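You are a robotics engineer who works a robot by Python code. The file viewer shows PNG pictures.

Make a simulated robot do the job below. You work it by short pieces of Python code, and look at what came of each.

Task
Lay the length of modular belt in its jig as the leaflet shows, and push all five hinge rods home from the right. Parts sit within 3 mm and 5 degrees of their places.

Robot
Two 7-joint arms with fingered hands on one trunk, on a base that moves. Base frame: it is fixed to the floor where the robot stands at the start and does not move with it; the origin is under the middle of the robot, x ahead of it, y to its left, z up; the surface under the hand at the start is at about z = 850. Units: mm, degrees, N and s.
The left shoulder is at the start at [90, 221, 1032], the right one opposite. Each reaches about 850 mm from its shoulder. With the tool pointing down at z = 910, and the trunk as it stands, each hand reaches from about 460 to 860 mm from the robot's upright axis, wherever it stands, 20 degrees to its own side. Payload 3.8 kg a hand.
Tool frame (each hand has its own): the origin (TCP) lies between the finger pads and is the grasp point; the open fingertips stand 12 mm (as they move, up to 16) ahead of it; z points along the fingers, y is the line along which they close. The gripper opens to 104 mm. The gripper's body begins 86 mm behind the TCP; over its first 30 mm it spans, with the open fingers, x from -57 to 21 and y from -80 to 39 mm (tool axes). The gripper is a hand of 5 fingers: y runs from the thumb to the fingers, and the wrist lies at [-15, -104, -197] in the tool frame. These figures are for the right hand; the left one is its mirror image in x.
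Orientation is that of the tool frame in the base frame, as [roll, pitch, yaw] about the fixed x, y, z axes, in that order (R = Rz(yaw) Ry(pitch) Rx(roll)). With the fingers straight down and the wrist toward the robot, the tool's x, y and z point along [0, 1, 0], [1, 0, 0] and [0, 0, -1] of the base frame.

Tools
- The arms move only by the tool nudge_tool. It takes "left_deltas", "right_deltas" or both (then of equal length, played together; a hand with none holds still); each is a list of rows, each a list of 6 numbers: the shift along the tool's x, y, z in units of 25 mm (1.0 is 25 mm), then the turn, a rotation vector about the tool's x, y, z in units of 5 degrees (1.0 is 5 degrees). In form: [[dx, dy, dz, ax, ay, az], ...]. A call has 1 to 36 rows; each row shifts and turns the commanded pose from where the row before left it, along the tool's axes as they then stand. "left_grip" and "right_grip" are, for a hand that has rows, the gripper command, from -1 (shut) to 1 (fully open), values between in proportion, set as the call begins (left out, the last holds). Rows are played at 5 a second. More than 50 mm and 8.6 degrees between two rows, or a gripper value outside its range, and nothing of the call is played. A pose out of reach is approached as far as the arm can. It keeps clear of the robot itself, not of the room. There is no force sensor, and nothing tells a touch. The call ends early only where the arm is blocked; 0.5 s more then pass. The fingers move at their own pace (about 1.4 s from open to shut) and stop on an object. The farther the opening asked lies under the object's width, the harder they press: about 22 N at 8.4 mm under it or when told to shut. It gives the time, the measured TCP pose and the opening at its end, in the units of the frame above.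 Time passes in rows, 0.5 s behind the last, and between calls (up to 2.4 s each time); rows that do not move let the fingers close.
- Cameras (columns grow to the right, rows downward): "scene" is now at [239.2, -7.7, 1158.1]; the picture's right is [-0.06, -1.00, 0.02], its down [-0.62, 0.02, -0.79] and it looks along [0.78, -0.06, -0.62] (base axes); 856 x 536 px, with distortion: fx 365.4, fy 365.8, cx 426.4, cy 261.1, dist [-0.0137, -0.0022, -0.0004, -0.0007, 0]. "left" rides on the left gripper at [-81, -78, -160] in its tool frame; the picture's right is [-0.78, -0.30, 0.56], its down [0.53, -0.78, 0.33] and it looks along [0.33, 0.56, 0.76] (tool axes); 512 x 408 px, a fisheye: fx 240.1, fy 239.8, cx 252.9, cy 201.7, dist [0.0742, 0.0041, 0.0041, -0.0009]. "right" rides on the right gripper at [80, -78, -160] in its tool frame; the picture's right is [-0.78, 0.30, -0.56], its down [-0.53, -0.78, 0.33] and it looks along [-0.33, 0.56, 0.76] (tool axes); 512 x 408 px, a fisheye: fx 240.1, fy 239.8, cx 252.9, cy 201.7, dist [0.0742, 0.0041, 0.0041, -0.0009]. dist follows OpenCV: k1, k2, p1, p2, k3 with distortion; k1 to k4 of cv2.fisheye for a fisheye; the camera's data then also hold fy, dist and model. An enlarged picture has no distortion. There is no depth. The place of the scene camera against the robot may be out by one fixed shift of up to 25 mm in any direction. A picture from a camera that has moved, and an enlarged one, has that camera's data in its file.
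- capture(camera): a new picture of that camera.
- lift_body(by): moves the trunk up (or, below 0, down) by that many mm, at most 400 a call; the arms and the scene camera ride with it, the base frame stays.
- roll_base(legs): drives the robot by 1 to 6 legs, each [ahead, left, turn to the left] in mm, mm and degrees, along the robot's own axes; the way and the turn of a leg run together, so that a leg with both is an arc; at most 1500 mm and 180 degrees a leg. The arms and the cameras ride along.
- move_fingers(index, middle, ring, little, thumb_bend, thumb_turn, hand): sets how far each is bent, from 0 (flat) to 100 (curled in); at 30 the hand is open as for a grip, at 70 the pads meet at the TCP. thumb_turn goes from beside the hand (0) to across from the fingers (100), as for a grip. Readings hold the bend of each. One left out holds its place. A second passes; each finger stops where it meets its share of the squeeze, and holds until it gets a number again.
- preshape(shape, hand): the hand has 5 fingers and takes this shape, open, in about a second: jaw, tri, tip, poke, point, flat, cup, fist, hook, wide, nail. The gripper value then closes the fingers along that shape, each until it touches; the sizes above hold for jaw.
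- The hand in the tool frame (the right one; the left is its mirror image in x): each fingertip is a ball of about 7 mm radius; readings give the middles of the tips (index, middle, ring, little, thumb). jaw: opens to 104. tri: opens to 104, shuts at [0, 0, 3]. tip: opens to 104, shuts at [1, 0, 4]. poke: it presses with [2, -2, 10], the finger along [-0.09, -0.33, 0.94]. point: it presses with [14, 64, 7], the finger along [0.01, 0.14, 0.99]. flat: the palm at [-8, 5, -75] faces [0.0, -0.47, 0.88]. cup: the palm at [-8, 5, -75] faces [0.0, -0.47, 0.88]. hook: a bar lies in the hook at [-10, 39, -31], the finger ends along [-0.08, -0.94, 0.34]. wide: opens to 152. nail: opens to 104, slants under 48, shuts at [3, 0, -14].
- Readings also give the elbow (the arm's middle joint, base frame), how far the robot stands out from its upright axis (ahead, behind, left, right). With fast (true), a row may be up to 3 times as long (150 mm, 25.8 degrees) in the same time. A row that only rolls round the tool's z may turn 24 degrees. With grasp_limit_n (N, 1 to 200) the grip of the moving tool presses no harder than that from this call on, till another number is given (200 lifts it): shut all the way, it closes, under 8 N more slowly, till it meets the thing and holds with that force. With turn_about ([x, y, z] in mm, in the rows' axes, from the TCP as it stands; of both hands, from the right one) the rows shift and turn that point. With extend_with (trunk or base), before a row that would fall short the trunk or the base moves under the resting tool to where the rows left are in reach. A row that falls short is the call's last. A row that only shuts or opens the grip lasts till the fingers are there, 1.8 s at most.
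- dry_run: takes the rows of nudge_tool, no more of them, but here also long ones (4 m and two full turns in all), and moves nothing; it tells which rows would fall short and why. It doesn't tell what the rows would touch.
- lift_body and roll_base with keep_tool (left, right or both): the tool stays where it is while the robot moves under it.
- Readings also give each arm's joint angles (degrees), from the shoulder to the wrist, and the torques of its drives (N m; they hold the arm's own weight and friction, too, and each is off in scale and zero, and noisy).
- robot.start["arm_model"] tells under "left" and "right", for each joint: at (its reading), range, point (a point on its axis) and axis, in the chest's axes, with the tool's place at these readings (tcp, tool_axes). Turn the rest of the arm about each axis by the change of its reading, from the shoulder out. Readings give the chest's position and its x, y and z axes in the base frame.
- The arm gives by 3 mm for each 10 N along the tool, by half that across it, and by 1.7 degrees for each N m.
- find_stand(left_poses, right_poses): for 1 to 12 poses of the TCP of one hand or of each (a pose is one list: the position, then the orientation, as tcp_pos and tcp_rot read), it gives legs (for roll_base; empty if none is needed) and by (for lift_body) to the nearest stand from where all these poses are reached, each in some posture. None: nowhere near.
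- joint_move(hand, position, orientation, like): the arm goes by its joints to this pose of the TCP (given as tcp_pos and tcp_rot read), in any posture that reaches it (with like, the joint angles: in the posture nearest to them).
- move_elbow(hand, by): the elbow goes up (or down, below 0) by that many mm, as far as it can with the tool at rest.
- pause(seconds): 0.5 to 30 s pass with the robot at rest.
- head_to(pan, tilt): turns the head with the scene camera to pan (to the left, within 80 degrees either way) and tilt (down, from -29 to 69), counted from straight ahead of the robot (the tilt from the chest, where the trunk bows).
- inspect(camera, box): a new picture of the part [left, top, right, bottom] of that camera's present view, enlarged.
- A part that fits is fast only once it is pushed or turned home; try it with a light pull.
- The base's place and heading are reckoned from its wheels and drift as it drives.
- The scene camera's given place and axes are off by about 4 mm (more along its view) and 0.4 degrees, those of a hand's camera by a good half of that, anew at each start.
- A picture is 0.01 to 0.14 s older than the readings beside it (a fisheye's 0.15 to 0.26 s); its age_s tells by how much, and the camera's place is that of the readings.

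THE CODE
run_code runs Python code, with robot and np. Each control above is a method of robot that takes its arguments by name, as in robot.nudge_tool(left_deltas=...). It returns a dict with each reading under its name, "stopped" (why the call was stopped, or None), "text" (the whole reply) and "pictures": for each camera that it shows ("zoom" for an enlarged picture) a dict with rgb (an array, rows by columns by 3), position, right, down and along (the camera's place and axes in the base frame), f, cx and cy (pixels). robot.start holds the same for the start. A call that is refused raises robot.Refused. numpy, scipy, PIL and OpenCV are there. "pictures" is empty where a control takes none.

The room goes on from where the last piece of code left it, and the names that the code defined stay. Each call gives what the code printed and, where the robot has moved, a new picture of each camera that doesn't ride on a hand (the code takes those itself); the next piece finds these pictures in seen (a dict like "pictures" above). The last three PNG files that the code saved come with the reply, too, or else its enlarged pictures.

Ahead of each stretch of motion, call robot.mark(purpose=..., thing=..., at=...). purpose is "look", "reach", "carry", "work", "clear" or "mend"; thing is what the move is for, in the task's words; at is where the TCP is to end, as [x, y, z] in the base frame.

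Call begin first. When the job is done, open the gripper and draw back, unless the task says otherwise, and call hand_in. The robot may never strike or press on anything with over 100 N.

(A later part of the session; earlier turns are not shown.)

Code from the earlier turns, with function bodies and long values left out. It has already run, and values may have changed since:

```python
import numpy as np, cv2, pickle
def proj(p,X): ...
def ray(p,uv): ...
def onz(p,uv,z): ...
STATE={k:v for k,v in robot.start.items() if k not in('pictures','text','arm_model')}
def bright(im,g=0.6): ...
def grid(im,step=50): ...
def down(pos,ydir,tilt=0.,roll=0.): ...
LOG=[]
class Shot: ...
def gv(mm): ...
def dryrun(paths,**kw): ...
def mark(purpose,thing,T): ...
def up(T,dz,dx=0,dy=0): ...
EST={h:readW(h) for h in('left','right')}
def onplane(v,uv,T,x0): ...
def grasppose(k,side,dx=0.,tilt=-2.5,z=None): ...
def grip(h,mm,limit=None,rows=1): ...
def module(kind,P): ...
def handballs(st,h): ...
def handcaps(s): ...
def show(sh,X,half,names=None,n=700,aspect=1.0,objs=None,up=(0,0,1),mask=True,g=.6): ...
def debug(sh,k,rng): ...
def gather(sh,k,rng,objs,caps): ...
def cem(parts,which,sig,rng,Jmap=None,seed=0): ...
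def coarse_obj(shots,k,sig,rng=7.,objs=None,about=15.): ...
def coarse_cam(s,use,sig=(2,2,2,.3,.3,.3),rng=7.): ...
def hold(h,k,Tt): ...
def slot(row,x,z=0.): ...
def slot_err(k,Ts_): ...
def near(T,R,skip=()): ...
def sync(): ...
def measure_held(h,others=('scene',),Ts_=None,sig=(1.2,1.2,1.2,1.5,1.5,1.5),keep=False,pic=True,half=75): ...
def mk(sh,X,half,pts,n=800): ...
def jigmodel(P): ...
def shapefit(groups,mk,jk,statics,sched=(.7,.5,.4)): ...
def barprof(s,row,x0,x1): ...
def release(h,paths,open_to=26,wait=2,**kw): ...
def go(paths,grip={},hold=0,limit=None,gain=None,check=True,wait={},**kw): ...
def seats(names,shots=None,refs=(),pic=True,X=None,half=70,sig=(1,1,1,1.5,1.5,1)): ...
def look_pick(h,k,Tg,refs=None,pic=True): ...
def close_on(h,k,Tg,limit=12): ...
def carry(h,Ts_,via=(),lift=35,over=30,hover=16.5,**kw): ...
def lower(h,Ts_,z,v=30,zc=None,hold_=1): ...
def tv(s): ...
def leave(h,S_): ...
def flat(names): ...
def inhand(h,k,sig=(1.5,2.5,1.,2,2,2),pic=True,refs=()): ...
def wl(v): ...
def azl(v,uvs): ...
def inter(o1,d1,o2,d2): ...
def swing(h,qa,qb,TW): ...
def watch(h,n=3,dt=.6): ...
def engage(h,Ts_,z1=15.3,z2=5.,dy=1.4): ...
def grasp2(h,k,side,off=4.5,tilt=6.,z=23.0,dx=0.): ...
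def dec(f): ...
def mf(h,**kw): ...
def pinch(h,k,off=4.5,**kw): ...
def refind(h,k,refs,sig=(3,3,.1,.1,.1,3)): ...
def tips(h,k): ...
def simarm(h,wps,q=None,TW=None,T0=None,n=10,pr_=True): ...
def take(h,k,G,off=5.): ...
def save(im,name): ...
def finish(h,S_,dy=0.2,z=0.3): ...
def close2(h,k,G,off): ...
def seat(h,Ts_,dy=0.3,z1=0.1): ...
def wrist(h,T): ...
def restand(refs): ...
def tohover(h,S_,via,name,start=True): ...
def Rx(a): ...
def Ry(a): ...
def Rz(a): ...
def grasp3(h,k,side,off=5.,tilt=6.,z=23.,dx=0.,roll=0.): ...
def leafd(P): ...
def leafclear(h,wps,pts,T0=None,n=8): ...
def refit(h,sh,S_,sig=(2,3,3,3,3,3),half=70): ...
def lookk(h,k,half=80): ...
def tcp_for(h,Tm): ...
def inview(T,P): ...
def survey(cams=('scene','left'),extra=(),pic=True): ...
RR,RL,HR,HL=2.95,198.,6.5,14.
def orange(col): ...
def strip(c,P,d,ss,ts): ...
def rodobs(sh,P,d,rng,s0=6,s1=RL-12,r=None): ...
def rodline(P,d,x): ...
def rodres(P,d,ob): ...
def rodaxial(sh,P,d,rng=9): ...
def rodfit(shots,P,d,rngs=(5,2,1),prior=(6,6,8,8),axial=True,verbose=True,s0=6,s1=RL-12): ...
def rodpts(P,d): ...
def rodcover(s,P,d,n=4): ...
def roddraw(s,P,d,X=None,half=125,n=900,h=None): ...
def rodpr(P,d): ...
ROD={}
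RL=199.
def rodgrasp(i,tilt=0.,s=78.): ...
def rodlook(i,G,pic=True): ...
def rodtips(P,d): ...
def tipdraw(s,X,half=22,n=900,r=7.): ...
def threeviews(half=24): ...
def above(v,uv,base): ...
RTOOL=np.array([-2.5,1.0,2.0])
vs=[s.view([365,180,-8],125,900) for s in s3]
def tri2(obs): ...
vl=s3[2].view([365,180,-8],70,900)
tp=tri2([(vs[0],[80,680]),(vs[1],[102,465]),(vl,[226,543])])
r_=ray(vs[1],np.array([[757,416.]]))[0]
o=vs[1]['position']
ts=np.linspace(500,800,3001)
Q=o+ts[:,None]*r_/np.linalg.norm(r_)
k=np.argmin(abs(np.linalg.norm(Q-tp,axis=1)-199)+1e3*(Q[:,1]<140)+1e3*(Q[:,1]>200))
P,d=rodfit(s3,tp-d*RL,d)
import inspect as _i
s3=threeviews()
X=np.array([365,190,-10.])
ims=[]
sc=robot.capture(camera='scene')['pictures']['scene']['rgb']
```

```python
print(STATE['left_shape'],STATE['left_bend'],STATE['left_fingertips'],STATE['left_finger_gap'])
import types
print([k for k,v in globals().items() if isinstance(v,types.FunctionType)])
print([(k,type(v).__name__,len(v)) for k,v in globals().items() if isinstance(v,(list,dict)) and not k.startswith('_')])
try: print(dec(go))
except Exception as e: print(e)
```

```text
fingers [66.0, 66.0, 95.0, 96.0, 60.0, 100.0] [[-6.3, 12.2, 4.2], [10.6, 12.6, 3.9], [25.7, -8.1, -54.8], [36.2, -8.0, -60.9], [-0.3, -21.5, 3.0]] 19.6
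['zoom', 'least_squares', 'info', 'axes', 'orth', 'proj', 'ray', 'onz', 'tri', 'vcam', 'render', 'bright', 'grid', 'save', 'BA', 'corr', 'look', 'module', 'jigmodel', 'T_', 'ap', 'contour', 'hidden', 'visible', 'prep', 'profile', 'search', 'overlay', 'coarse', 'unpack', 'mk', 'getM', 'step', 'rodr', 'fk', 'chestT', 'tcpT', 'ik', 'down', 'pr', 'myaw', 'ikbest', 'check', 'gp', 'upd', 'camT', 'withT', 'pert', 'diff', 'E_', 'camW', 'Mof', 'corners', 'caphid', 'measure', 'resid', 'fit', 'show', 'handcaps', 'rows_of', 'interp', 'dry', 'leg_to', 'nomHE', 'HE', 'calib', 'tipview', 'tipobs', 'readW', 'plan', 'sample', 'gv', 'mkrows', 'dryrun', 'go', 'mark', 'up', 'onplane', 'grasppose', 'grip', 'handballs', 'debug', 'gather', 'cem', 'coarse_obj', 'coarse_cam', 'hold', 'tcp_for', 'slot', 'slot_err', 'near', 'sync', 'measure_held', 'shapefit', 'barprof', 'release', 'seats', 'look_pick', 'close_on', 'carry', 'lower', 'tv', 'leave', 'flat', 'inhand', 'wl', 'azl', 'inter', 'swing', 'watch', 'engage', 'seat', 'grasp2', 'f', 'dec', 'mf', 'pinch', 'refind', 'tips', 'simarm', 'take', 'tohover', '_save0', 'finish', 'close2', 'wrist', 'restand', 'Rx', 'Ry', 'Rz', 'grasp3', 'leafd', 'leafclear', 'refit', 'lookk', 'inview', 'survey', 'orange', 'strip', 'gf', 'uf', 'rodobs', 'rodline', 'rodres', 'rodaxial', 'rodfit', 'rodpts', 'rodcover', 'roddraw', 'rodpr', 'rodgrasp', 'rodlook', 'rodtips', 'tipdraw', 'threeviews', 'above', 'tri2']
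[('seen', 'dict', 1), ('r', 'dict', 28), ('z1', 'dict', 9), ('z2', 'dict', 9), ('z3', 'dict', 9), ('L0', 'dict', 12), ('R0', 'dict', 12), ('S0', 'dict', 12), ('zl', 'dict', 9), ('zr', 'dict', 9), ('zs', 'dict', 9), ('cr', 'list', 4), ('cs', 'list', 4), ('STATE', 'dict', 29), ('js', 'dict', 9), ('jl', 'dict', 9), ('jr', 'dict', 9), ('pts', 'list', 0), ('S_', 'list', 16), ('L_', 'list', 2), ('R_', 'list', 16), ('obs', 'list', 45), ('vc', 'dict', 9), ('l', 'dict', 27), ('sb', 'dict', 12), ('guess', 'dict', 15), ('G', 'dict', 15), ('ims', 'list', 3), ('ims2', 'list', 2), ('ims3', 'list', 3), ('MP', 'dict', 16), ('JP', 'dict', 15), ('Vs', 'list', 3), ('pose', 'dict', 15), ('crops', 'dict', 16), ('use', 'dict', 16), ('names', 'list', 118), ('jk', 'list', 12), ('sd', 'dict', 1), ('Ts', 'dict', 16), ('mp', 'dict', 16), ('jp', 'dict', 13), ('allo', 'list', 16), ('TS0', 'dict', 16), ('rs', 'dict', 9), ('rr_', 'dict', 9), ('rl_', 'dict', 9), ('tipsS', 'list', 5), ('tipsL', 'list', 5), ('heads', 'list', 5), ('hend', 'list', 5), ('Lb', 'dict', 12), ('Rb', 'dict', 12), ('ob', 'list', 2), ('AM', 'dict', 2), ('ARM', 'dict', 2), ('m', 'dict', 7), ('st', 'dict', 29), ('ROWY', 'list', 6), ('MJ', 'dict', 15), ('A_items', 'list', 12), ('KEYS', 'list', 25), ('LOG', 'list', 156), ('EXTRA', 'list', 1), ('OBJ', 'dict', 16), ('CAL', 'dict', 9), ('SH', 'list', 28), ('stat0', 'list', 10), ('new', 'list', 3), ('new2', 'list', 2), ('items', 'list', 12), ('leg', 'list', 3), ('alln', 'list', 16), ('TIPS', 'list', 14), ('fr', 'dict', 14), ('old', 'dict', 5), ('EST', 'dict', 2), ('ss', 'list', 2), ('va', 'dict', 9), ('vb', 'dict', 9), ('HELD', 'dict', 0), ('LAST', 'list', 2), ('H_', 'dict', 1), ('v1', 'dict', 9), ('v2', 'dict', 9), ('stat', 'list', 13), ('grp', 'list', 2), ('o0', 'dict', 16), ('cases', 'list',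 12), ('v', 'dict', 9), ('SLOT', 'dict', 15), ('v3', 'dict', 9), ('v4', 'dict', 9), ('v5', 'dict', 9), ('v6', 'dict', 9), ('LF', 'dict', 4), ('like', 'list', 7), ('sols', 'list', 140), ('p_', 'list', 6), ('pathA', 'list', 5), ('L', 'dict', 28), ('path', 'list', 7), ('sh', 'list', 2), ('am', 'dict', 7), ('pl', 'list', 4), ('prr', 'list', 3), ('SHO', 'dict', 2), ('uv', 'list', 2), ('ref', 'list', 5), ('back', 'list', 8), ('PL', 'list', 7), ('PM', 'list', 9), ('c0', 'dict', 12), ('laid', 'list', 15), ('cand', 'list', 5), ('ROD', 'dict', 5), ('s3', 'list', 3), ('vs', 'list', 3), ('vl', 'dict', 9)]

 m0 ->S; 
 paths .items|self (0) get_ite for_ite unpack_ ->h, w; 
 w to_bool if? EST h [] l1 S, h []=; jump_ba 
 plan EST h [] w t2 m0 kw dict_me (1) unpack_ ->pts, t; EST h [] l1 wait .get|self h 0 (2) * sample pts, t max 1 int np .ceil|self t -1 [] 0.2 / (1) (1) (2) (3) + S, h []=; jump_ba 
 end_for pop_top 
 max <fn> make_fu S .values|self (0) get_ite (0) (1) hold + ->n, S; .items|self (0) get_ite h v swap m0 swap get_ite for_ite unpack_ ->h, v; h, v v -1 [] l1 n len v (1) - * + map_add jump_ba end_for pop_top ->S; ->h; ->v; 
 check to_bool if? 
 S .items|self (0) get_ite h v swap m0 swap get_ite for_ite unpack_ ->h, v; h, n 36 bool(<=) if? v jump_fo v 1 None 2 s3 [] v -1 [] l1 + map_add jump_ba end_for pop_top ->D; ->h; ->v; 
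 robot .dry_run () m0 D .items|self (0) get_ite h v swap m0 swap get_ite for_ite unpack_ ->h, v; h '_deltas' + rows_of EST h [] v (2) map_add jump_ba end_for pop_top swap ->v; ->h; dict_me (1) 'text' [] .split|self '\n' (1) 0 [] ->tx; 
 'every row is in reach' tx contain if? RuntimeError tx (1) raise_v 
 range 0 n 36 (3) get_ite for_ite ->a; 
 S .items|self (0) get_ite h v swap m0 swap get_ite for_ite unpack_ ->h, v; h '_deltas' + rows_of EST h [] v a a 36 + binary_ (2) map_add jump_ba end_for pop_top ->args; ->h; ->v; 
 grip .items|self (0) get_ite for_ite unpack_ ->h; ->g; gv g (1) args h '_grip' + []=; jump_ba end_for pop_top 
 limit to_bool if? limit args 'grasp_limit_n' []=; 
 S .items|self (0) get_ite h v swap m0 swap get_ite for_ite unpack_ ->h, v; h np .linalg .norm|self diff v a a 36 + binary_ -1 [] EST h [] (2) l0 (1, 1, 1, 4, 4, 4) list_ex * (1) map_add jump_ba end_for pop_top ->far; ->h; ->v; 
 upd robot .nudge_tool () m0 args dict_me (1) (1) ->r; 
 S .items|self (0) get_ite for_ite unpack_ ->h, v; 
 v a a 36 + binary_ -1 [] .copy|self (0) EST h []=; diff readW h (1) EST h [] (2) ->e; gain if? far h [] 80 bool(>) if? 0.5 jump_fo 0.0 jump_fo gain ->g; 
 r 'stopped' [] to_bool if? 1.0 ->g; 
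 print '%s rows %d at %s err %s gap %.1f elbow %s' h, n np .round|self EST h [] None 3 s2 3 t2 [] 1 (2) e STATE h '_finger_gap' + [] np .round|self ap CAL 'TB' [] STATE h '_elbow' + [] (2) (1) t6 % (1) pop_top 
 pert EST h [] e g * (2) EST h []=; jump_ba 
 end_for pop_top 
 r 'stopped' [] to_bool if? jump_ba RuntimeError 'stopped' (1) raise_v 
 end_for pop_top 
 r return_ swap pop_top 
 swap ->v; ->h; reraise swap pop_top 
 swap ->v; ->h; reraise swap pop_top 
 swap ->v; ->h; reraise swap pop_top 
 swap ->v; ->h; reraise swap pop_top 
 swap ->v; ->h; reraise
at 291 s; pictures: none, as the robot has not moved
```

```python
print(type(LOG[0]), LOG[0].keys() if isinstance(LOG[0],dict) else LOG[0])
last={}
for L_ in LOG:
    for h in('right','left'):
        try: k=(L_[h+'_shape'],tuple(L_[h+'_bend']))
        except Exception as e: continue
        if last.get(h)!=k:
            last[h]=k
            if h=='right' or L_[h+'_shape']!='fingers': print(L_['time_s'],h[0],k[0],[int(b) for b in k[1]],L_[h+'_finger_gap'],L_[h+'_fingertips'])
```

```text
3.0], [0.1, -11.4, 3.2]]
16.7 l tri [67, 68, 100, 100, 67, 100] 6.2 [[-8.0, 9.9, 4.2], [8.5, 10.4, 3.6], [25.7, -4.7, -66.0], [37.2, -5.4, -71.3], [0.1, -11.4, 3.2]]
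18.7 l tri [67, 67, 100, 100, 67, 100] 5.7 [[-8.8, 10.4, 3.8], [8.5, 10.4, 3.6], [25.7, -4.7, -66.0], [37.2, -5.4, -71.3], [0.8, -11.6, 3.3]]
20.4 l tri [67, 68, 100, 100, 67, 100] 5.4 [[-8.8, 10.4, 3.8], [8.5, 10.4, 3.6], [25.7, -4.7, -66.0], [37.2, -5.4, -71.3], [0.8, -11.6, 3.3]]
25.3 l tri [59, 59, 95, 96, 59, 100] 27.8 [[-8.6, 20.6, 4.0], [8.7, 21.5, 3.7], [25.0, -7.3, -54.8], [35.9, -7.7, -62.3], [0.4, -21.6, 2.8]]
27.0 l tri [70, 70, 98, 99, 62, 100] 11.2 [[-7.2, 7.0, 2.4], [8.9, 8.2, 3.3], [25.0, -7.0, -59.9], [35.9, -7.8, -65.6], [0.0, -16.2, 1.7]]
31.0 l tri [70, 70, 100, 100, 63, 100] 5.5 [[-8.9, 5.0, 3.1], [8.4, 5.2, 4.5], [25.2, -5.2, -65.1], [36.7, -6.6, -69.7], [0.8, -16.1, 2.4]]
32.6 l tri [70, 71, 100, 100, 63, 100] 5.4 [[-8.4, 5.2, 3.6], [9.5, 4.9, 2.7], [25.2, -3.9, -65.4], [36.8, -4.7, -70.9], [-1.0, -16.3, 3.5]]
38.8 l tri [59, 60, 95, 96, 58, 100] 29.7 [[-9.0, 20.7, 3.6], [8.1, 21.3, 3.8], [25.3, -7.8, -55.0], [36.5, -8.1, -61.7], [-0.3, -21.6, 2.9]]
40.7 l tri [68, 69, 99, 100, 66, 100] 7.4 [[-8.0, 10.3, 4.9], [8.7, 9.1, 3.6], [24.5, -7.3, -60.8], [36.7, -8.8, -67.3], [0.4, -11.4, 2.1]]
43.1 l tri [68, 69, 100, 100, 66, 100] 6.8 [[-7.0, 9.6, 4.2], [8.7, 9.1, 3.6], [25.3, -4.0, -64.9], [37.3, -6.3, -70.3], [0.4, -11.7, 4.0]]
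44.6 l tri [69, 67, 100, 100, 66, 100] 6.9 [[-7.2, 9.2, 4.3], [8.6, 10.3, 3.7], [25.3, -4.0, -64.9], [37.3, -6.3, -70.3], [2.3, -10.8, 1.2]]
45.6 l tri [69, 69, 100, 100, 66, 100] 7.2 [[-10.4, 9.3, 4.3], [11.9, 10.6, 3.5], [25.3, -4.0, -64.9], [37.3, -6.3, -70.3], [2.5, -11.9, 2.7]]
52.1 l tri [69, 69, 100, 100, 65, 100] 6.2 [[-9.1, 9.4, 4.3], [7.1, 8.0, 2.8], [25.3, -4.0, -64.9], [37.3, -6.3, -70.3], [-0.3, -11.9, 1.9]]
57.0 l tri [60, 60, 95, 96, 58, 100] 30.0 [[-9.4, 20.3, 4.3], [7.6, 20.9, 2.5], [25.0, -6.9, -54.6], [36.9, -9.0, -62.4], [-0.1, -21.9, 2.6]]
57.9 r tri [31, 30, 93, 91, 30, 97] 102.3 [[9.4, 58.2, 3.7], [-9.0, 59.0, 4.1], [-25.1, -6.4, -51.9], [-36.0, -9.4, -54.3], [-0.6, -58.7, 1.8]]
60.9 r tri [31, 30, 95, 96, 30, 97] 102.3 [[9.4, 58.2, 3.7], [-9.0, 59.0, 4.1], [-25.0, -7.1, -55.9], [-37.3, -8.1, -60.7], [0.2, -59.8, 1.5]]
63.3 r tri [59, 59, 95, 96, 59, 100] 27.3 [[9.0, 21.3, 4.3], [-8.1, 21.1, 3.5], [-25.6, -7.1, -54.8], [-35.8, -7.2, -62.4], [0.9, -23.1, 2.8]]
64.6 r tri [68, 69, 96, 97, 66, 100] 7.4 [[8.8, 7.6, 3.9], [-9.1, 9.7, 3.5], [-25.3, -7.1, -57.4], [-35.8, -7.2, -63.0], [-0.7, -13.6, 3.3]]
69.1 r tri [69, 68, 100, 100, 66, 100] 4.8 [[10.2, 8.3, 3.4], [-10.4, 10.6, 3.8], [-24.6, -4.3, -65.8], [-36.6, -6.1, -70.8], [-0.7, -12.2, 2.3]]
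70.7 r tri [68, 68, 100, 100, 66, 100] 6.4 [[9.2, 8.0, 3.7], [-8.2, 8.9, 3.7], [-24.6, -4.3, -65.8], [-36.6, -6.1, -70.8], [-0.7, -12.8, 3.4]]
73.8 r tri [68, 69, 100, 100, 66, 100] 6.3 [[8.9, 9.2, 4.8], [-8.2, 8.9, 3.7], [-24.6, -4.3, -65.8], [-36.6, -6.1, -70.8], [-0.7, -12.8, 3.4]]
81.0 r tri [59, 59, 95, 96, 60, 100] 26.4 [[9.9, 21.5, 3.0], [-8.9, 21.4, 4.0], [-25.8, -7.3, -55.9], [-35.9, -8.1, -61.3], [0.4, -21.8, 3.2]]
82.5 r tri [67, 68, 99, 100, 67, 100] 7.9 [[8.5, 10.3, 4.0], [-9.2, 11.8, 3.9], [-25.7, -7.2, -60.2], [-35.8, -6.1, -65.6], [0.6, -12.4, 3.2]]
86.0 r tri [67, 68, 100, 100, 66, 100] 8.6 [[8.2, 11.5, 4.1], [-9.0, 10.3, 4.2], [-24.8, -4.6, -65.3], [-37.3, -6.5, -69.0], [0.6, -12.4, 3.2]]
87.9 r tri [68, 67, 100, 100, 66, 100] 8.7 [[8.5, 10.2, 4.0], [-9.0, 10.3, 4.2], [-24.8, -4.6, -65.3], [-37.3, -6.5, -69.0], [0.6, -12.4, 3.2]]
92.9 r tri [60, 59, 95, 96, 59, 100] 28.0 [[8.8, 20.7, 3.8], [-8.9, 21.5, 4.1], [-24.7, -6.7, -54.1], [-35.7, -8.0, -61.1], [0.3, -21.9, 2.8]]
155.1 r fingers [72, 72, 95, 96, 54, 100] 25.0 [[5.7, 2.7, 1.6], [-10.8, 3.2, 0.5], [-24.7, -6.7, -54.1], [-35.7, -8.0, -61.1], [-2.5, -36.0, 3.3]]
156.0 r fingers [72, 72, 95, 96, 57, 100] 24.1 [[6.7, 2.0, 0.2], [-10.8, 3.2, 0.5], [-24.7, -6.7, -54.1], [-35.7, -8.0, -61.1], [-2.5, -36.0, 3.3]]
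159.9 r fingers [71, 71, 95, 96, 70, 100] 7.6 [[5.0, 6.8, 3.1], [-9.9, 5.0, 2.0], [-24.7, -6.7, -54.1], [-35.7, -8.0, -61.1], [0.0, -15.9, 3.6]]
168.0 r fingers [66, 66, 95, 96, 59, 100] 19.6 [[6.1, 11.9, 3.9], [-11.6, 11.8, 4.2], [-24.7, -6.7, -54.1], [-35.7, -8.0, -61.1], [-3.2, -21.0, 2.1]]
170.4 r fingers [66, 66, 95, 96, 62, 100] 18.5 [[6.1, 11.9, 3.9], [-11.6, 11.8, 4.2], [-24.7, -6.7, -54.1], [-35.7, -8.0, -61.1], [-3.5, -19.9, 3.5]]
174.3 r fingers [72, 72, 95, 96, 58, 100] 24.5 [[6.0, 1.8, 1.3], [-11.1, 2.4, 1.1], [-24.7, -6.7, -54.1], [-35.7, -8.0, -61.1], [-5.1, -35.5, 2.6]]
178.4 r fingers [71, 71, 95, 96, 70, 100] 8.1 [[4.5, 5.1, 2.8], [-10.9, 5.0, 2.3], [-24.7, -6.7, -54.1], [-35.7, -8.0, -61.1], [-2.4, -16.5, 4.7]]
186.9 r fingers [69, 67, 95, 96, 55, 100] 26.2 [[5.1, 10.8, 3.3], [-9.1, 12.0, 3.3], [-24.7, -6.7, -54.1], [-35.7, -8.0, -61.1], [-3.6, -29.7, 4.5]]
190.5 r fingers [66, 66, 95, 96, 62, 100] 19.3 [[6.2, 11.8, 4.3], [-11.1, 11.6, 4.2], [-24.7, -6.7, -54.1], [-35.7, -8.0, -61.1], [-2.4, -22.0, 3.1]]
194.8 r fingers [72, 72, 95, 96, 57, 100] 24.3 [[5.4, 3.8, 2.5], [-10.9, 3.0, 1.2], [-24.7, -6.7, -54.1], [-35.7, -8.0, -61.1], [-4.4, -36.4, 3.6]]
195.9 r fingers [72, 72, 95, 96, 58, 100] 24.3 [[6.6, 2.6, 1.0], [-10.9, 3.0, 1.2], [-24.7, -6.7, -54.1], [-35.7, -8.0, -61.1], [-4.4, -36.4, 3.6]]
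201.9 r fingers [71, 71, 95, 96, 70, 100] 7.9 [[5.9, 6.2, 2.8], [-9.5, 6.2, 2.2], [-24.7, -6.7, -54.1], [-35.7, -8.0, -61.1], [-0.8, -15.4, 4.6]]
205.2 r fingers [70, 71, 95, 96, 70, 100] 7.6 [[5.6, 7.0, 2.4], [-11.6, 6.0, 0.7], [-24.7, -6.7, -54.1], [-35.7, -8.0, -61.1], [0.6, -15.1, 4.1]]
210.3 r fingers [65, 65, 95, 96, 59, 100] 22.5 [[6.0, 14.4, 3.2], [-11.4, 13.2, 4.4], [-24.7, -6.7, -54.1], [-35.7, -8.0, -61.1], [-3.3, -22.2, 3.3]]
213.6 l tip [32, 91, 95, 96, 34, 96] 94.8 [[-0.8, 54.8, 3.6], [8.9, -3.6, -43.1], [25.0, -6.9, -54.6], [36.9, -9.0, -62.4], [-0.3, -58.3, 2.3]]
215.6 l tip [31, 93, 95, 96, 34, 97] 98.7 [[-0.4, 57.6, 2.3], [8.6, -3.9, -46.6], [25.0, -6.9, -54.6], [36.9, -9.0, -62.4], [-0.8, -60.2, 2.0]]
217.5 l tip [35, 100, 100, 100, 39, 98] 87.0 [[0.5, 52.1, 3.8], [7.2, -4.1, -58.2], [24.7, -6.0, -63.1], [35.8, -6.3, -70.3], [0.2, -50.6, 3.2]]
219.6 r fingers [72, 72, 95, 96, 58, 100] 25.0 [[6.0, 2.9, 1.7], [-11.1, 2.6, -0.2], [-24.7, -6.7, -54.1], [-35.7, -8.0, -61.1], [-5.1, -35.9, 2.7]]
222.4 r fingers [71, 71, 95, 96, 70, 100] 8.6 [[6.8, 5.0, 2.7], [-10.6, 5.4, 2.3], [-24.7, -6.7, -54.1], [-35.7, -8.0, -61.1], [-1.2, -17.1, 3.8]]
235.6 l tip [30, 93, 95, 96, 30, 97] 103.8 [[-0.2, 59.5, 2.0], [7.1, -4.1, -47.9], [25.7, -8.1, -54.8], [36.4, -8.3, -62.0], [-0.4, -59.7, 1.4]]
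243.9 r fingers [70, 67, 95, 96, 60, 100] 21.2 [[7.8, 10.4, 3.4], [-10.7, 11.4, 4.2], [-24.7, -6.7, -54.1], [-35.7, -8.0, -61.1], [0.8, -26.0, 4.5]]
246.3 r fingers [66, 67, 95, 96, 55, 100] 34.7 [[6.3, 12.5, 3.7], [-10.7, 11.4, 4.2], [-24.7, -6.7, -54.1], [-35.7, -8.0, -61.1], [0.1, -36.9, 2.0]]
258.9 l tip [57, 93, 95, 96, 58, 100] 31.2 [[-0.3, 23.5, 3.8], [8.1, -4.6, -47.1], [25.7, -8.1, -54.8], [36.2, -8.0, -60.9], [0.3, -25.3, 3.0]]
282.3 r fingers [68, 67, 95, 96, 62, 100] 15.5 [[5.9, 10.5, 4.1], [-10.6, 10.8, 4.3], [-24.7, -6.7, -54.1], [-35.7, -8.0, -61.1], [-0.4, -18.9, 2.7]]
286.6 r fingers [73, 72, 95, 96, 70, 100] 0.0 [[4.6, -0.6, 0.2], [-11.9, 3.0, 1.0], [-24.7, -6.7, -54.1], [-35.7, -8.0, -61.1], [-1.3, -10.7, 4.2]]
288.3 r fingers [68, 66, 95, 96, 62, 100] 16.5 [[6.1, 11.4, 3.6], [-11.5, 11.9, 3.9], [-24.7, -6.7, -54.1], [-35.7, -8.0, -61.1], [-3.4, -18.7, 2.6]]
289.6 r fingers [67, 66, 95, 96, 63, 100] 16.4 [[6.1, 12.0, 4.3], [-11.5, 11.9, 3.9], [-24.7, -6.7, -54.1], [-35.7, -8.0, -61.1], [-2.5, -17.9, 3.6]]
290.7 r fingers [65, 66, 95, 96, 70, 100] 2.0 [[7.5, 10.8, 4.6], [-12.0, 11.4, 4.9], [-24.7, -6.7, -54.1], [-35.7, -8.0, -61.1], [0.0, -5.1, 2.1]]
291.2 r fingers [67, 70, 95, 96, 73, 100] 0.0 [[6.5, 9.3, 5.5], [-10.9, 6.5, 4.9], [-24.7, -6.7, -54.1], [-35.7, -8.0, -61.1], [-0.2, -1.1, 1.6]]
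at 291 s; pictures: none, as the robot has not moved
```

```python
X=np.array([298,172,-19.]); box=np.array([X+[a,b,c] for a in(-28,28) for b in(-28,40) for c in(-22,22)])
vs=[]
for s in s3:
    s.cover(box); v=s.view(X,24,640); vs.append(v); print(s.cam,np.round(v['position'],1))
save(np.hstack([grid(bright(v['rgb'],.7)) for v in vs]),'n.png')
```

```text
right [300.2  93.9 144.2]
scene [ 138.2 -288.6  360.7]
left [-288.5   -9.3  219.2]
at 291 s; pictures: n_74.png
```

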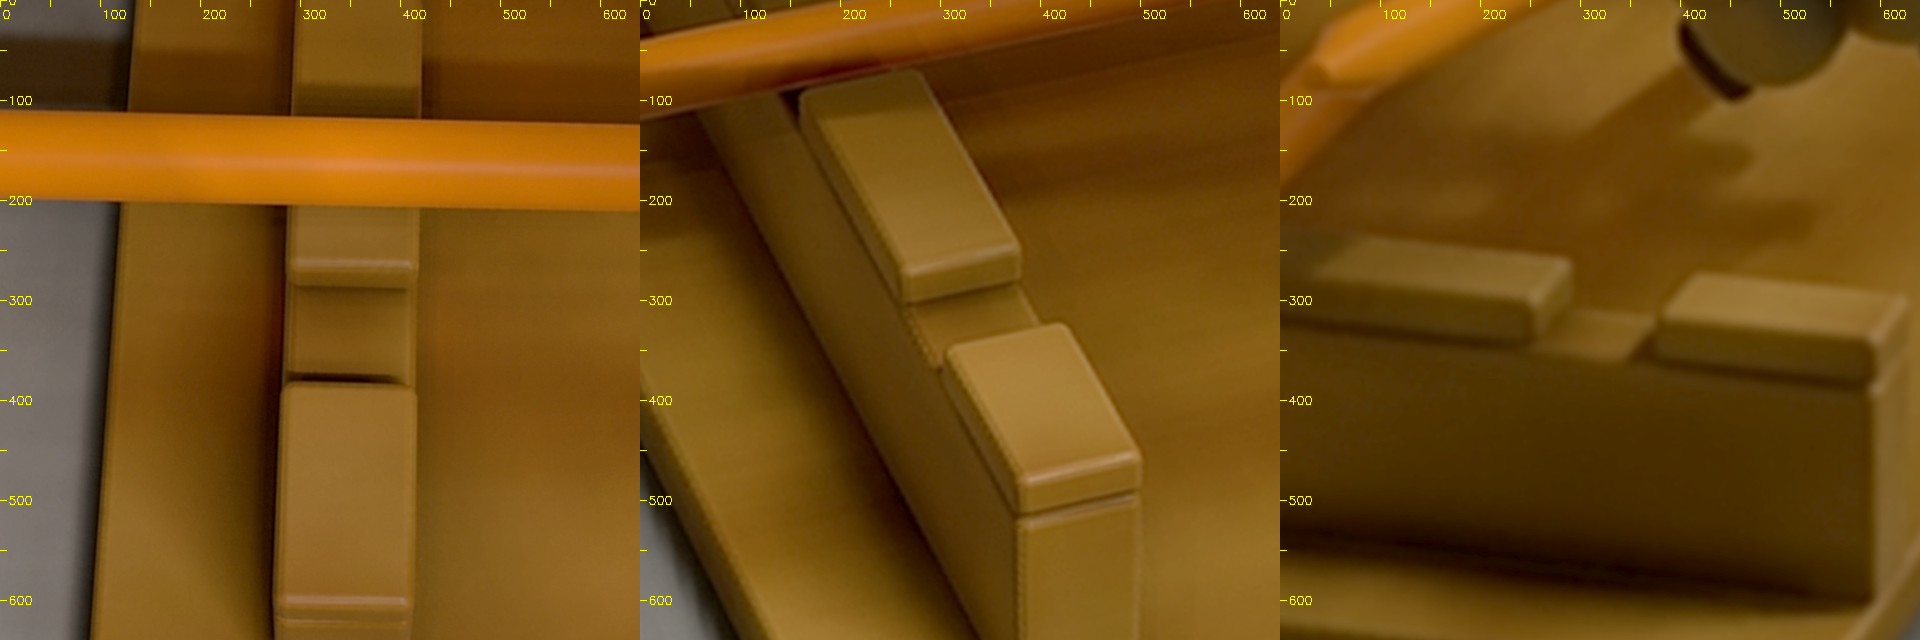

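```python
pk={'farTL':[(288,263),(262,268),(252,302)],'farTR':[(417,263),(380,244),(291,258)],'farBL':[(288,286),(263,303),(250,342)],
'nearTL':[(283,381),(303,345),(372,316)],'nearTR':[(417,382),(425,322),(408,271)],'endTL':[(277,601),(381,478),(597,341)],'endTR':[(414,602),(501,453),(628,295)]}
for k,p in pk.items():
    X3=tri2(list(zip(vs,p))); print(k,X3.round(1),'r+s',tri2(list(zip(vs,p))[:2]).round(1),'r+l',tri2([(vs[0],p[0]),(vs[2],p[2])]).round(1),'res',[np.round(proj(v,[X3])[0]-np.array(q)).tolist() for v,q in zip(vs,p)])
P=np.array([461,172,-21.]); d=np.array([-196,5.7,33]); d/=np.linalg.norm(d)
Pr,dr=rodfit(s3,P,d,rngs=(3,2,1),prior=(3,3,3,3)); print(rodpr(Pr,dr)); rodtips(Pr,dr)
for i in(2,3):
    for s in s3: rodcover(s,*ROD[i],n=3)
    q=rodfit(s3,*ROD[i],rngs=(3,2,1),prior=(3,3,3,3)); print(i,rodpr(*q))
save(np.hstack([roddraw(s,Pr,dr,n=640) for s in s3]),'r.png')
```

```text
farTL [295.2 176.3 -17. ] r+s [295.2 175.6 -16.2] r+l [295.5 176.2 -17.3] res [[-4.0, -7.0], [4.0, 5.0], [2.0, -1.0]]
farTR [304.8 176.3 -17. ] r+s [304.8 176.1 -16.7] r+l [305.2 176.3 -17.3] res [[-5.0, -5.0], [6.0, 3.0], [1.0, -0.0]]
farBL [295.2 176.2 -20.3] r+s [295.1 175.2 -19.2] r+l [295.4 176.1 -20.6] res [[-3.0, -10.0], [3.0, 5.0], [5.0, 0.0]]
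nearTL [295.2 166.7 -17.1] r+s [295.1 166.  -16.4] r+l [295.4 166.7 -17.4] res [[-4.0, -8.0], [4.0, 4.0], [4.0, 1.0]]
nearTR [304.9 166.8 -17.3] r+s [304.9 166.5 -17.1] r+l [305.3 166.8 -17.4] res [[-5.0, -7.0], [5.0, 0.0], [4.0, 2.0]]
endTL [295.3 149.6 -17. ] r+s [295.3 149.  -16.1] r+l [295.6 149.5 -17.4] res [[-5.0, -7.0], [5.0, 6.0], [2.0, -2.0]]
endTR [304.8 149.8 -17. ] r+s [304.8 149.4 -16.6] r+l [305.2 149.7 -17.3] res [[-6.0, -7.0], [7.0, 3.0], [2.0, -0.0]]
  right n=116 s=64..184 mean 0.02 rms 0.19 width 5.67
  scene n=71 s=27..169 mean -0.30 rms 0.58 width 6.09
  left n=281 s=7..184 mean 0.10 rms 0.37 width 5.90
  head [] tip [-0.6, -0.6] sd [0.07 0.07 0.17 0.15]
tip [268.36 162.6   21.74] head [459.41 190.51 -26.46] yaw -8.31 pitch 14.02
tips from rod (s, side, up) [[85.3, 2.7, -16.1], [69.1, -2.5, -11.4], [81.2, -8.5, -11.1]]
  right n=145 s=69..184 mean 0.05 rms 0.13 width 5.94
  scene n=183 s=7..184 mean 0.09 rms 0.34 width 6.08
  left n=301 s=14..184 mean -0.16 rms 0.45 width 5.83
  head [[3.3, 14.3], [3.3, 14.3], [3.4, 14.2]] tip [0.0, 0.0, 0.0, 10.4, 9.9] sd [0.12 0.11 0.23 0.21]
2 tip [258.71 206.28 -16.82] head [457.69 203.63 -15.17] yaw 0.76 pitch -0.48
  right n=185 s=27..184 mean 0.04 rms 0.14 width 5.75
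  scene n=374 s=82..184 mean 0.03 rms 0.13 width 5.83
  left n=495 s=9..184 mean -0.12 rms 0.31 width 5.81
  head [] tip [-0.8, -0.8, -0.8, 0.9, 1.0, 0.9, 1.0] sd [0.17 0.15 0.38 0.36]
3 tip [261.13 237.52 -15.42] head [460.13 238.02 -15.91] yaw -0.14 pitch 0.14
at 291 s; pictures: r_75.png
```

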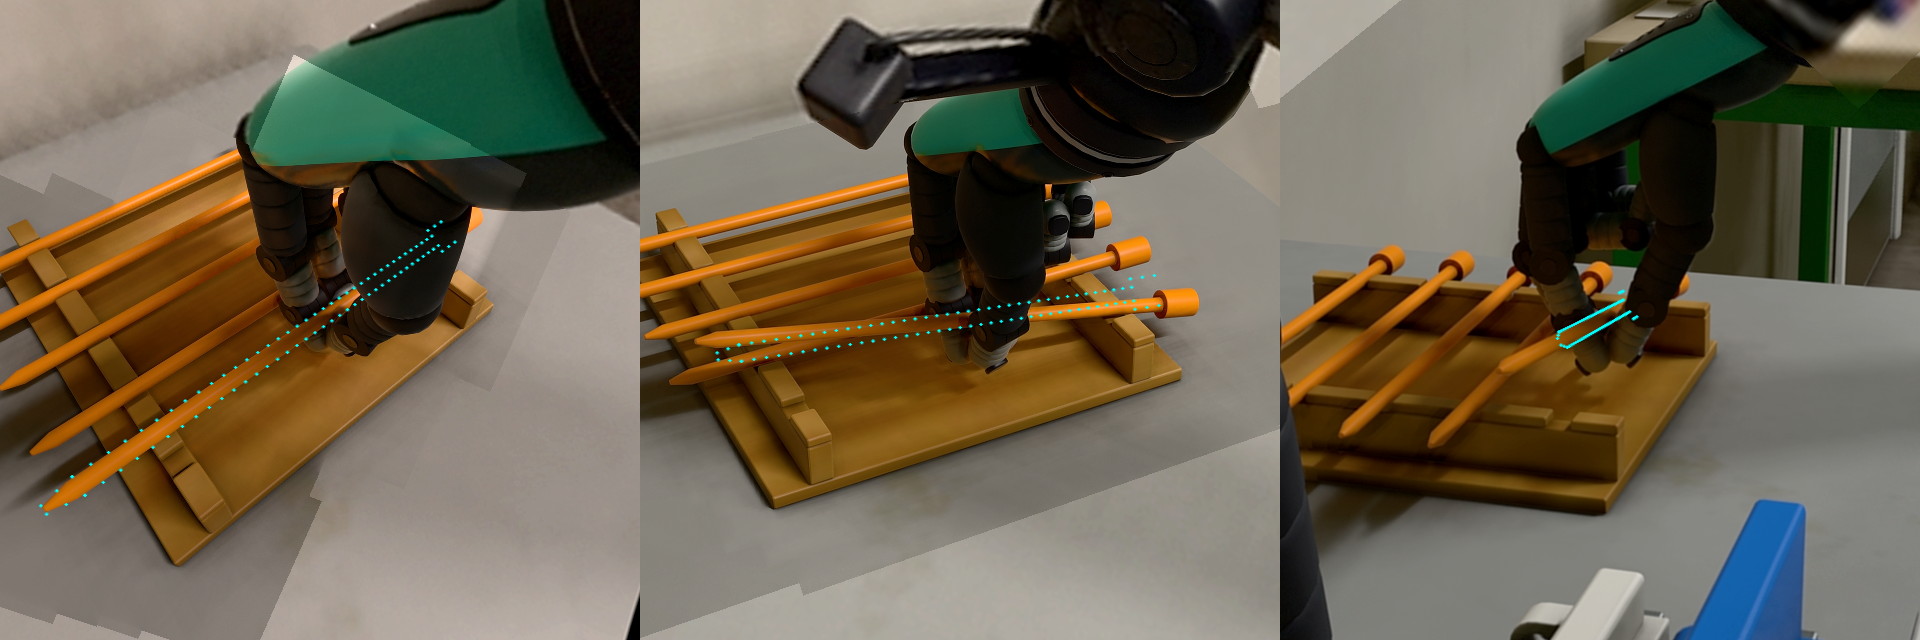

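```python
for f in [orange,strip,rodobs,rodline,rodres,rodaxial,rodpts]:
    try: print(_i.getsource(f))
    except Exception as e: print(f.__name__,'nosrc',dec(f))
print(RR,HR,HL,RL)
print([m for m in dir(s3[0]) if not m.startswith('__')])
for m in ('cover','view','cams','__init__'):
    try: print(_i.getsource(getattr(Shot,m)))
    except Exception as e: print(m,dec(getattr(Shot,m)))
```

```text
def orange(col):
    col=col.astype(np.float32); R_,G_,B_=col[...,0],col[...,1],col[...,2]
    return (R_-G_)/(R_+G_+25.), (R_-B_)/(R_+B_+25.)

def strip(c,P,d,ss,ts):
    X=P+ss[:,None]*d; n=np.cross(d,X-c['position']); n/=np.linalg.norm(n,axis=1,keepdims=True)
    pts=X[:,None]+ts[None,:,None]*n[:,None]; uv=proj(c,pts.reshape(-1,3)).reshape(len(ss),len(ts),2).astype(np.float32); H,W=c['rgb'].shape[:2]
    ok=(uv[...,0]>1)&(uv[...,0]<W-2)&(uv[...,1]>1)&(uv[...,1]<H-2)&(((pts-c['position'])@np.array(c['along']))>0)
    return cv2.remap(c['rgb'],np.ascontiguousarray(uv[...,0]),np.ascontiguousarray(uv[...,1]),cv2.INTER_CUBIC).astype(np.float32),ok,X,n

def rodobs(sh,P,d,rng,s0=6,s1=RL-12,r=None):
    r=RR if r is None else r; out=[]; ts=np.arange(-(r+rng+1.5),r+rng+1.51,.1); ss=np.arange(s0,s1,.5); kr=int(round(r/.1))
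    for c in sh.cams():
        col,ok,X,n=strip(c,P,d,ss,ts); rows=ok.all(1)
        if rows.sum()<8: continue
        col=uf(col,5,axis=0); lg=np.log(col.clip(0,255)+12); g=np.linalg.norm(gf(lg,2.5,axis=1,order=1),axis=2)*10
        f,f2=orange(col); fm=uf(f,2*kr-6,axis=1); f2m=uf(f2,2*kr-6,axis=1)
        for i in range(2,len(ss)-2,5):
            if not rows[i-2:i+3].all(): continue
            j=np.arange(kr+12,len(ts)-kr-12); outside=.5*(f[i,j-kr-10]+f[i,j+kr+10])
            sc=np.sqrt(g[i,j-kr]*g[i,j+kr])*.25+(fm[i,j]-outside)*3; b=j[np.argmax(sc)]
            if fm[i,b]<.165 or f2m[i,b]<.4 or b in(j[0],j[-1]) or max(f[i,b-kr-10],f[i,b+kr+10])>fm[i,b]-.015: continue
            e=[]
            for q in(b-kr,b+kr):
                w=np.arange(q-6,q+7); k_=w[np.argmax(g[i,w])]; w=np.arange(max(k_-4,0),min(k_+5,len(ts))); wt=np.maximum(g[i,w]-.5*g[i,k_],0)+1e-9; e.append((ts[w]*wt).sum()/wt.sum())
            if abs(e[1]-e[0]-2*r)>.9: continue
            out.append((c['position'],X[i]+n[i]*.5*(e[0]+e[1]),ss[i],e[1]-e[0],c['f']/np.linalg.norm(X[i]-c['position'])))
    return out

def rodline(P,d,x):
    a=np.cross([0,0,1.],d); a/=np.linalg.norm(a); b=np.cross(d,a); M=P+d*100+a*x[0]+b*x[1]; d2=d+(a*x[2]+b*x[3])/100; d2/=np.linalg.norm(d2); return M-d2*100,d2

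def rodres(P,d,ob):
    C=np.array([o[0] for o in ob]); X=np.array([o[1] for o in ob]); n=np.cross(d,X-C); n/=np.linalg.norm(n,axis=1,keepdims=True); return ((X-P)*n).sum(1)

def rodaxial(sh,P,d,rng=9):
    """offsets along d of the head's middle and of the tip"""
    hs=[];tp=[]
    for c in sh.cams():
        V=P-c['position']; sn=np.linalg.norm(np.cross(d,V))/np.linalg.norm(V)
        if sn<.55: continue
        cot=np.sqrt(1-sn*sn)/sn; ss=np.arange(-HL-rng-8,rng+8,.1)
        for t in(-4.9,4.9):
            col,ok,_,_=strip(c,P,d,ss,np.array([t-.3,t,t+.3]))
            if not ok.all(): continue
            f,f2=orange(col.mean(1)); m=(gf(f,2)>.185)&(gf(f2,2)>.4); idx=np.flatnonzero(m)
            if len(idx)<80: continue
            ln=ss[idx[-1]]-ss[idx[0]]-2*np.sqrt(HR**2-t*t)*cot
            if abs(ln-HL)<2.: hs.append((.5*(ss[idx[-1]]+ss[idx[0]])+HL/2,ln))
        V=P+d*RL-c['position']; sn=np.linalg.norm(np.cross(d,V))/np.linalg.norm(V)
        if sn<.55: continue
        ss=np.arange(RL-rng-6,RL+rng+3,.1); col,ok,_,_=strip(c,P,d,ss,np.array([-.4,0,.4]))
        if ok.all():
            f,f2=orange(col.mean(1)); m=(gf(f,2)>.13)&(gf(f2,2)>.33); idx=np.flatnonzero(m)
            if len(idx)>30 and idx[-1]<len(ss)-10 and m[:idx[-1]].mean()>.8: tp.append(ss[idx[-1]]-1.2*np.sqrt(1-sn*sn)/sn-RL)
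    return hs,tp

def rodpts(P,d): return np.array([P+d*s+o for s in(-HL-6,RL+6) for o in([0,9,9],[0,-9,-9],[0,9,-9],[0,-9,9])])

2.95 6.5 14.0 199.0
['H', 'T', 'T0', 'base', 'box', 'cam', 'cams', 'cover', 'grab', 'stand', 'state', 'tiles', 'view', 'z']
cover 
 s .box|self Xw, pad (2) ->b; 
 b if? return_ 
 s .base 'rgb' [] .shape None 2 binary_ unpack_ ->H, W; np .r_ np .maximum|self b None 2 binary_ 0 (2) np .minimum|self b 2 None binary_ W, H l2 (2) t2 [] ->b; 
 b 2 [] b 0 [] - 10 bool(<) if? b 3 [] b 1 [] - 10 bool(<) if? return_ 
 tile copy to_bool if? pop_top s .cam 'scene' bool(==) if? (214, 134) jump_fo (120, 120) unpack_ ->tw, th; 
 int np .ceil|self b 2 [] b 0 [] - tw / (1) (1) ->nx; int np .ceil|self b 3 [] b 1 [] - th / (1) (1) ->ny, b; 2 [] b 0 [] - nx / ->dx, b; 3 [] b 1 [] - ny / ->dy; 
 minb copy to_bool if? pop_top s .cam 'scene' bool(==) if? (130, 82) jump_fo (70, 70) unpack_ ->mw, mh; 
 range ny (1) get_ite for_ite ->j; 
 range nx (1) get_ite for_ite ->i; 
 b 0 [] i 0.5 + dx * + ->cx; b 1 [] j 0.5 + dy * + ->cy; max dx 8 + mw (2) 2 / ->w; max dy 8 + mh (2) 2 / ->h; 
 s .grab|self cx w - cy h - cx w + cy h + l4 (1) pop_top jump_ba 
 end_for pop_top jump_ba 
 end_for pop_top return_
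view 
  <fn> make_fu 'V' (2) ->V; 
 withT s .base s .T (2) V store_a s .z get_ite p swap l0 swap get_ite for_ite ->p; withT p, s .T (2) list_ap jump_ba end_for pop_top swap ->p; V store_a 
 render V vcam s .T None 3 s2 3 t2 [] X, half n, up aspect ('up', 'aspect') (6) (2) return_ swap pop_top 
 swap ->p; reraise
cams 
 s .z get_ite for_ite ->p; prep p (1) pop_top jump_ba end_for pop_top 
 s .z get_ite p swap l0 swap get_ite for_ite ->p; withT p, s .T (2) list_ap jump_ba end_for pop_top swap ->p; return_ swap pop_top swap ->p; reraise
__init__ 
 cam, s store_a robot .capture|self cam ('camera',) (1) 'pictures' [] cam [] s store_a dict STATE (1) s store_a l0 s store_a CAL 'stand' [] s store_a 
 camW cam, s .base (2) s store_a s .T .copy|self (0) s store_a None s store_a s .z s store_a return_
at 291 s; pictures: none, as the robot has not moved
```

```python
def rodres(P,d,ob):
    C=np.array([o[0] for o in ob]); X=np.array([o[1] for o in ob]); n=np.cross(d,P-C); n/=np.linalg.norm(n,axis=1,keepdims=True); return ((X-P)*n).sum(1)
P=np.array([461,172,-21.]); d=np.array([-196,5.7,33]); d/=np.linalg.norm(d)
Pr,dr=rodfit(s3,P,d,rngs=(3,2,1),prior=(3,3,3,3)); print(rodpr(Pr,dr)); rodtips(Pr,dr)
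for x_ in(436,380,300): print(x_,(Pr+dr*(x_-Pr[0])/dr[0]).round(1))
for i in(2,3,4,5):
    for s in s3: rodcover(s,*ROD[i],n=3)
    q=rodfit(s3,np.array([460.5,171.5+34*(i-1),-17.1]),np.array([-1.,0,0]),rngs=(3,2,1),prior=(3,3,3,3)); print(i,rodpr(*q))
save(np.hstack([roddraw(s,Pr,dr,n=640) for s in s3]),'r.png')
```

```text
right n=200 s=64..184 mean 0.02 rms 0.18 width 5.64
  scene n=145 s=27..169 mean -0.27 rms 0.55 width 6.10
  left n=604 s=7..184 mean 0.11 rms 0.35 width 5.91
  head [] tip [-0.6, -0.6, -0.7] sd [0.07 0.06 0.16 0.14]
tip [268.38 162.58  21.8 ] head [459.41 190.53 -26.45] yaw -8.32 pitch 14.03
tips from rod (s, side, up) [[85.3, 2.7, -16.1], [69.1, -2.6, -11.4], [81.2, -8.5, -11.1]]
436 [436.  187.1 -20.5]
380 [380.  178.9  -6.4]
300 [300.  167.2  13.8]
  right n=265 s=67..184 mean 0.06 rms 0.14 width 5.96
  scene n=318 s=7..184 mean 0.10 rms 0.37 width 6.07
  left n=554 s=12..184 mean -0.18 rms 0.44 width 5.83
  head [[2.8, 14.2], [2.8, 14.2], [2.8, 14.2], [2.8, 14.2], [2.8, 14.2]] tip [-0.5, -0.5, -0.5, -0.5, -0.5, 7.8, 9.9, 9.4, 8.1, 10.2] sd [0.11 0.11 0.21 0.2 ]
2 tip [258.76 206.23 -16.78] head [457.74 203.73 -15.22] yaw 0.72 pitch -0.45
  right n=328 s=22..184 mean 0.05 rms 0.14 width 5.75
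  scene n=590 s=79..184 mean 0.03 rms 0.13 width 5.83
  left n=786 s=9..184 mean -0.13 rms 0.29 width 5.82
  head [] tip [-1.3, -1.3, -1.3, -1.3, -1.3, -1.3, 0.4, 0.4, 0.4, 0.4, 0.4, 0.4] sd [0.16 0.15 0.37 0.35]
3 tip [261.97 237.66 -15.54] head [460.97 238.   -15.9 ] yaw -0.10 pitch 0.10
  right n=339 s=37..184 mean 0.13 rms 0.23 width 5.64
  scene n=774 s=67..184 mean 0.05 rms 0.23 width 5.63
  left n=733 s=9..174 mean -0.15 rms 0.27 width 5.57
  head [] tip [-1.3, -1.3, -1.3, 0.4, 0.4, 0.4, 0.4, 0.4, 0.4, 0.4, 0.4] sd [0.21 0.17 0.54 0.43]
4 tip [261.15 269.93 -15.44] head [460.13 271.78 -17.47] yaw -0.53 pitch 0.59
  right n=319 s=42..184 mean 0.22 rms 0.40 width 6.46
  scene n=848 s=52..184 mean 0.01 rms 0.12 width 5.65
  left n=585 s=9..117 mean -0.20 rms 0.37 width 5.75
  head [] tip [-2.5, -2.5, -2.4, -2.4, 2.1, 2.0, 2.1, 2.0, 2.1, 2.0, 2.1, 2.0] sd [0.31 0.22 0.79 0.56]
5 tip [259.72 296.04 -10.84] head [458.28 306.99 -18.01] yaw -3.16 pitch 2.06
at 291 s; pictures: r_76.png
```

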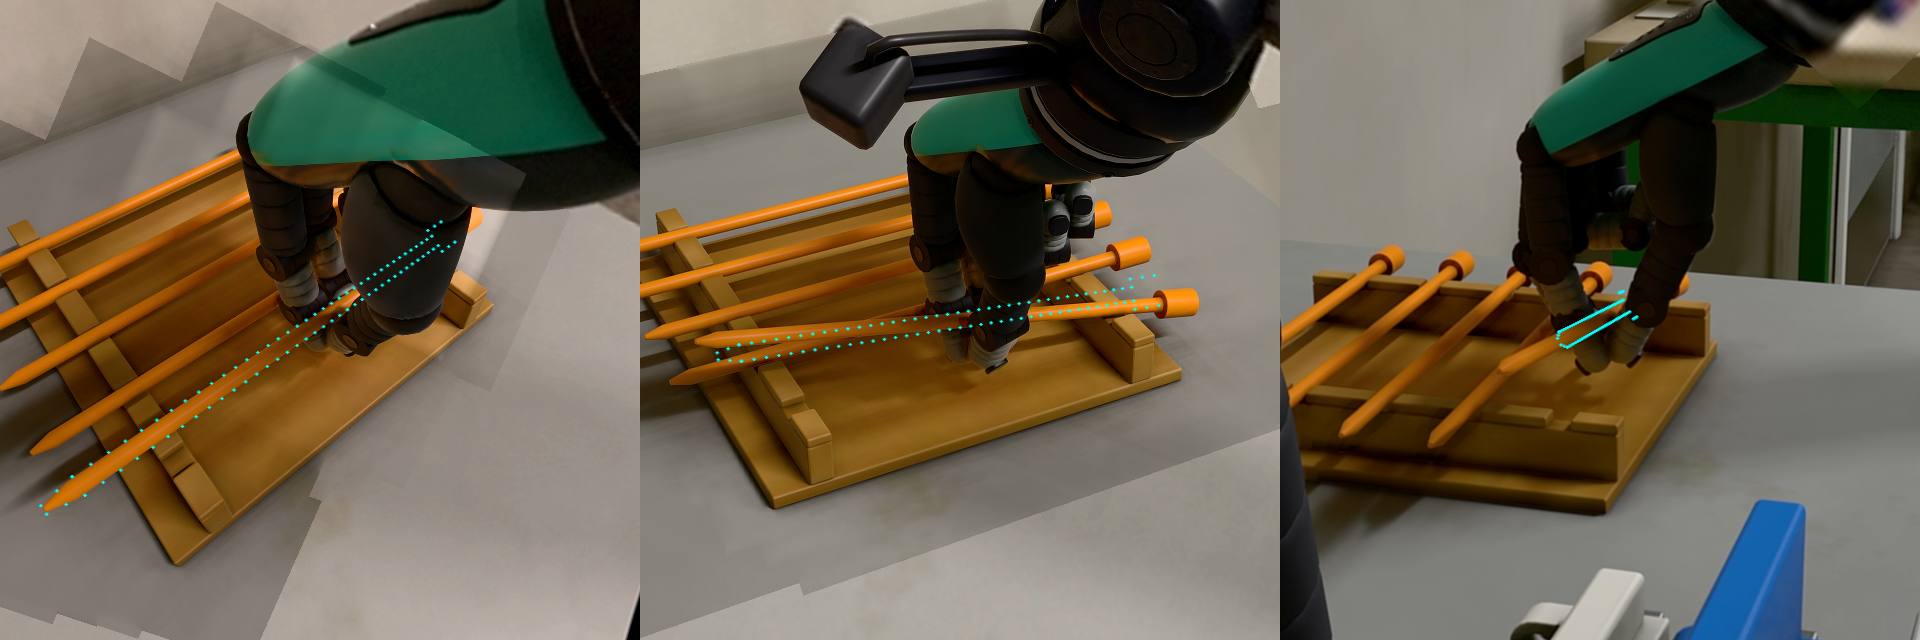

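```python
P=np.array([461,172,-21.]); d=np.array([-196,5.7,33]); d/=np.linalg.norm(d)
for s in s3:
    o=rodobs(s,P,d,3); e=rodres(P,d,o); ss=np.array([q[2] for q in o])
    print(s.cam,len(s.z),[(a,round(float(np.median(e[(ss>=a)&(ss<a+20)])),2),round(float(np.std(e[(ss>=a)&(ss<a+20)])),2),int(((ss>=a)&(ss<a+20)).sum())) for a in range(0,200,20) if ((ss>=a)&(ss<a+20)).any()])
save(np.hstack([roddraw(s,P,d,n=640) for s in s3]),'r.png')
```

```text
right 31 [(80, -2.73, 0.36, 14), (100, -1.08, 0.59, 50), (120, 0.79, 0.62, 56), (140, 2.16, 0.79, 17)]
scene 33 [(0, -0.28, 0.1, 70), (20, -0.76, 0.41, 45), (40, -1.81, 0.07, 40), (60, -1.92, 0.18, 14), (80, -2.9, 1.9, 113), (100, -3.1, 0.16, 109), (120, -3.67, 0.81, 59), (140, -1.7, 0.24, 32), (160, 1.91, 0.64, 95)]
left 33 [(60, -2.87, 0.3, 35), (80, -2.5, 0.34, 117), (100, -2.4, 0.12, 176), (120, -2.25, 0.13, 169), (140, -2.18, 0.22, 52), (180, -2.04, 0.13, 3)]
at 291 s; pictures: r_77.png
```

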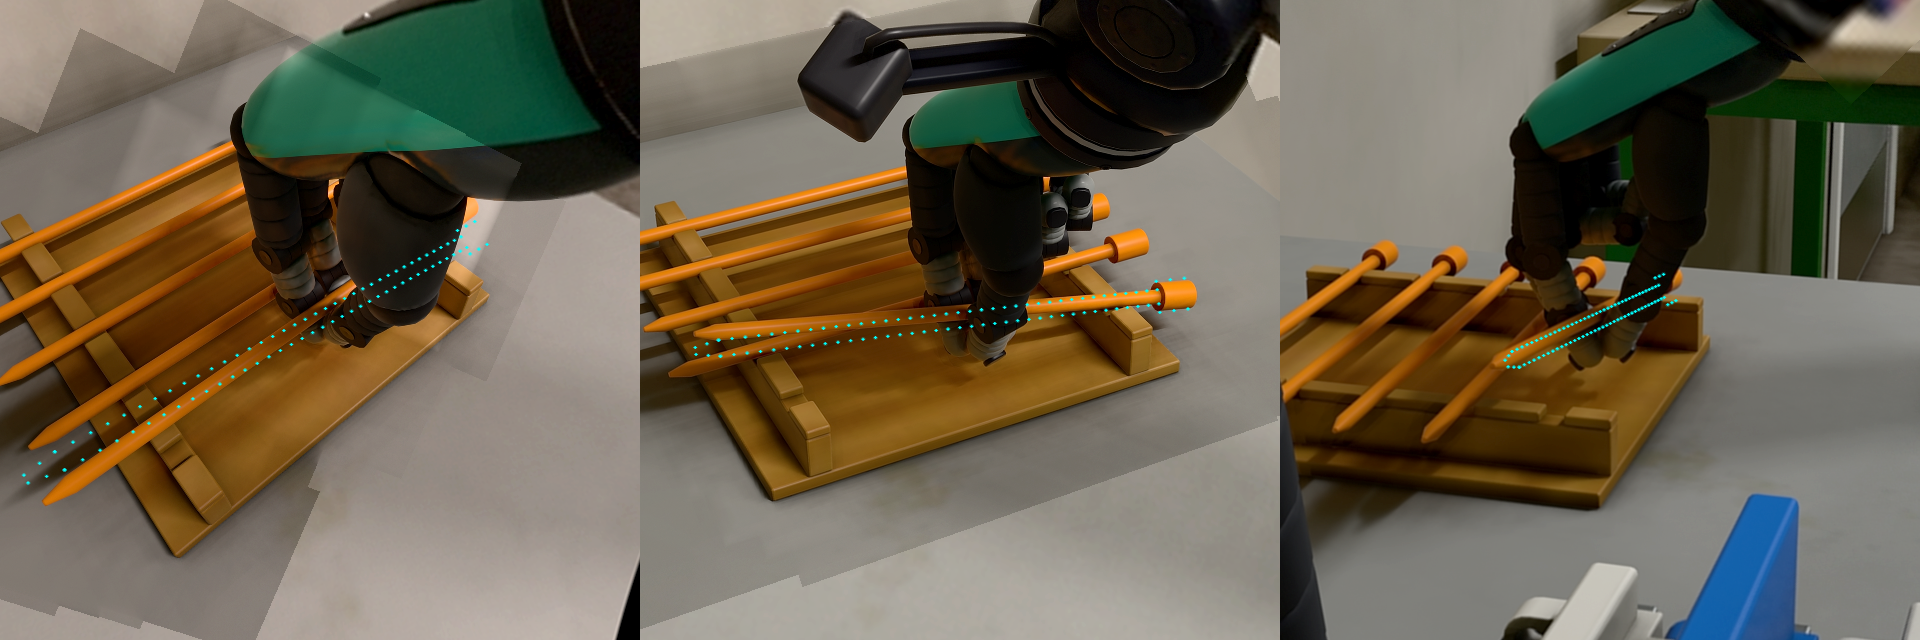

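```python
vt=[s.view(np.array([270,174,14.]),30,620) for s in s3]; vh=[s.view(np.array([455,172,-20.]),30,620) for s in s3]
save(np.vstack([np.hstack([grid(bright(v['rgb'],.7)) for v in vv]) for vv in(vt,vh)]),'n.png')
```

```text
at 291 s; pictures: n_78.png
```

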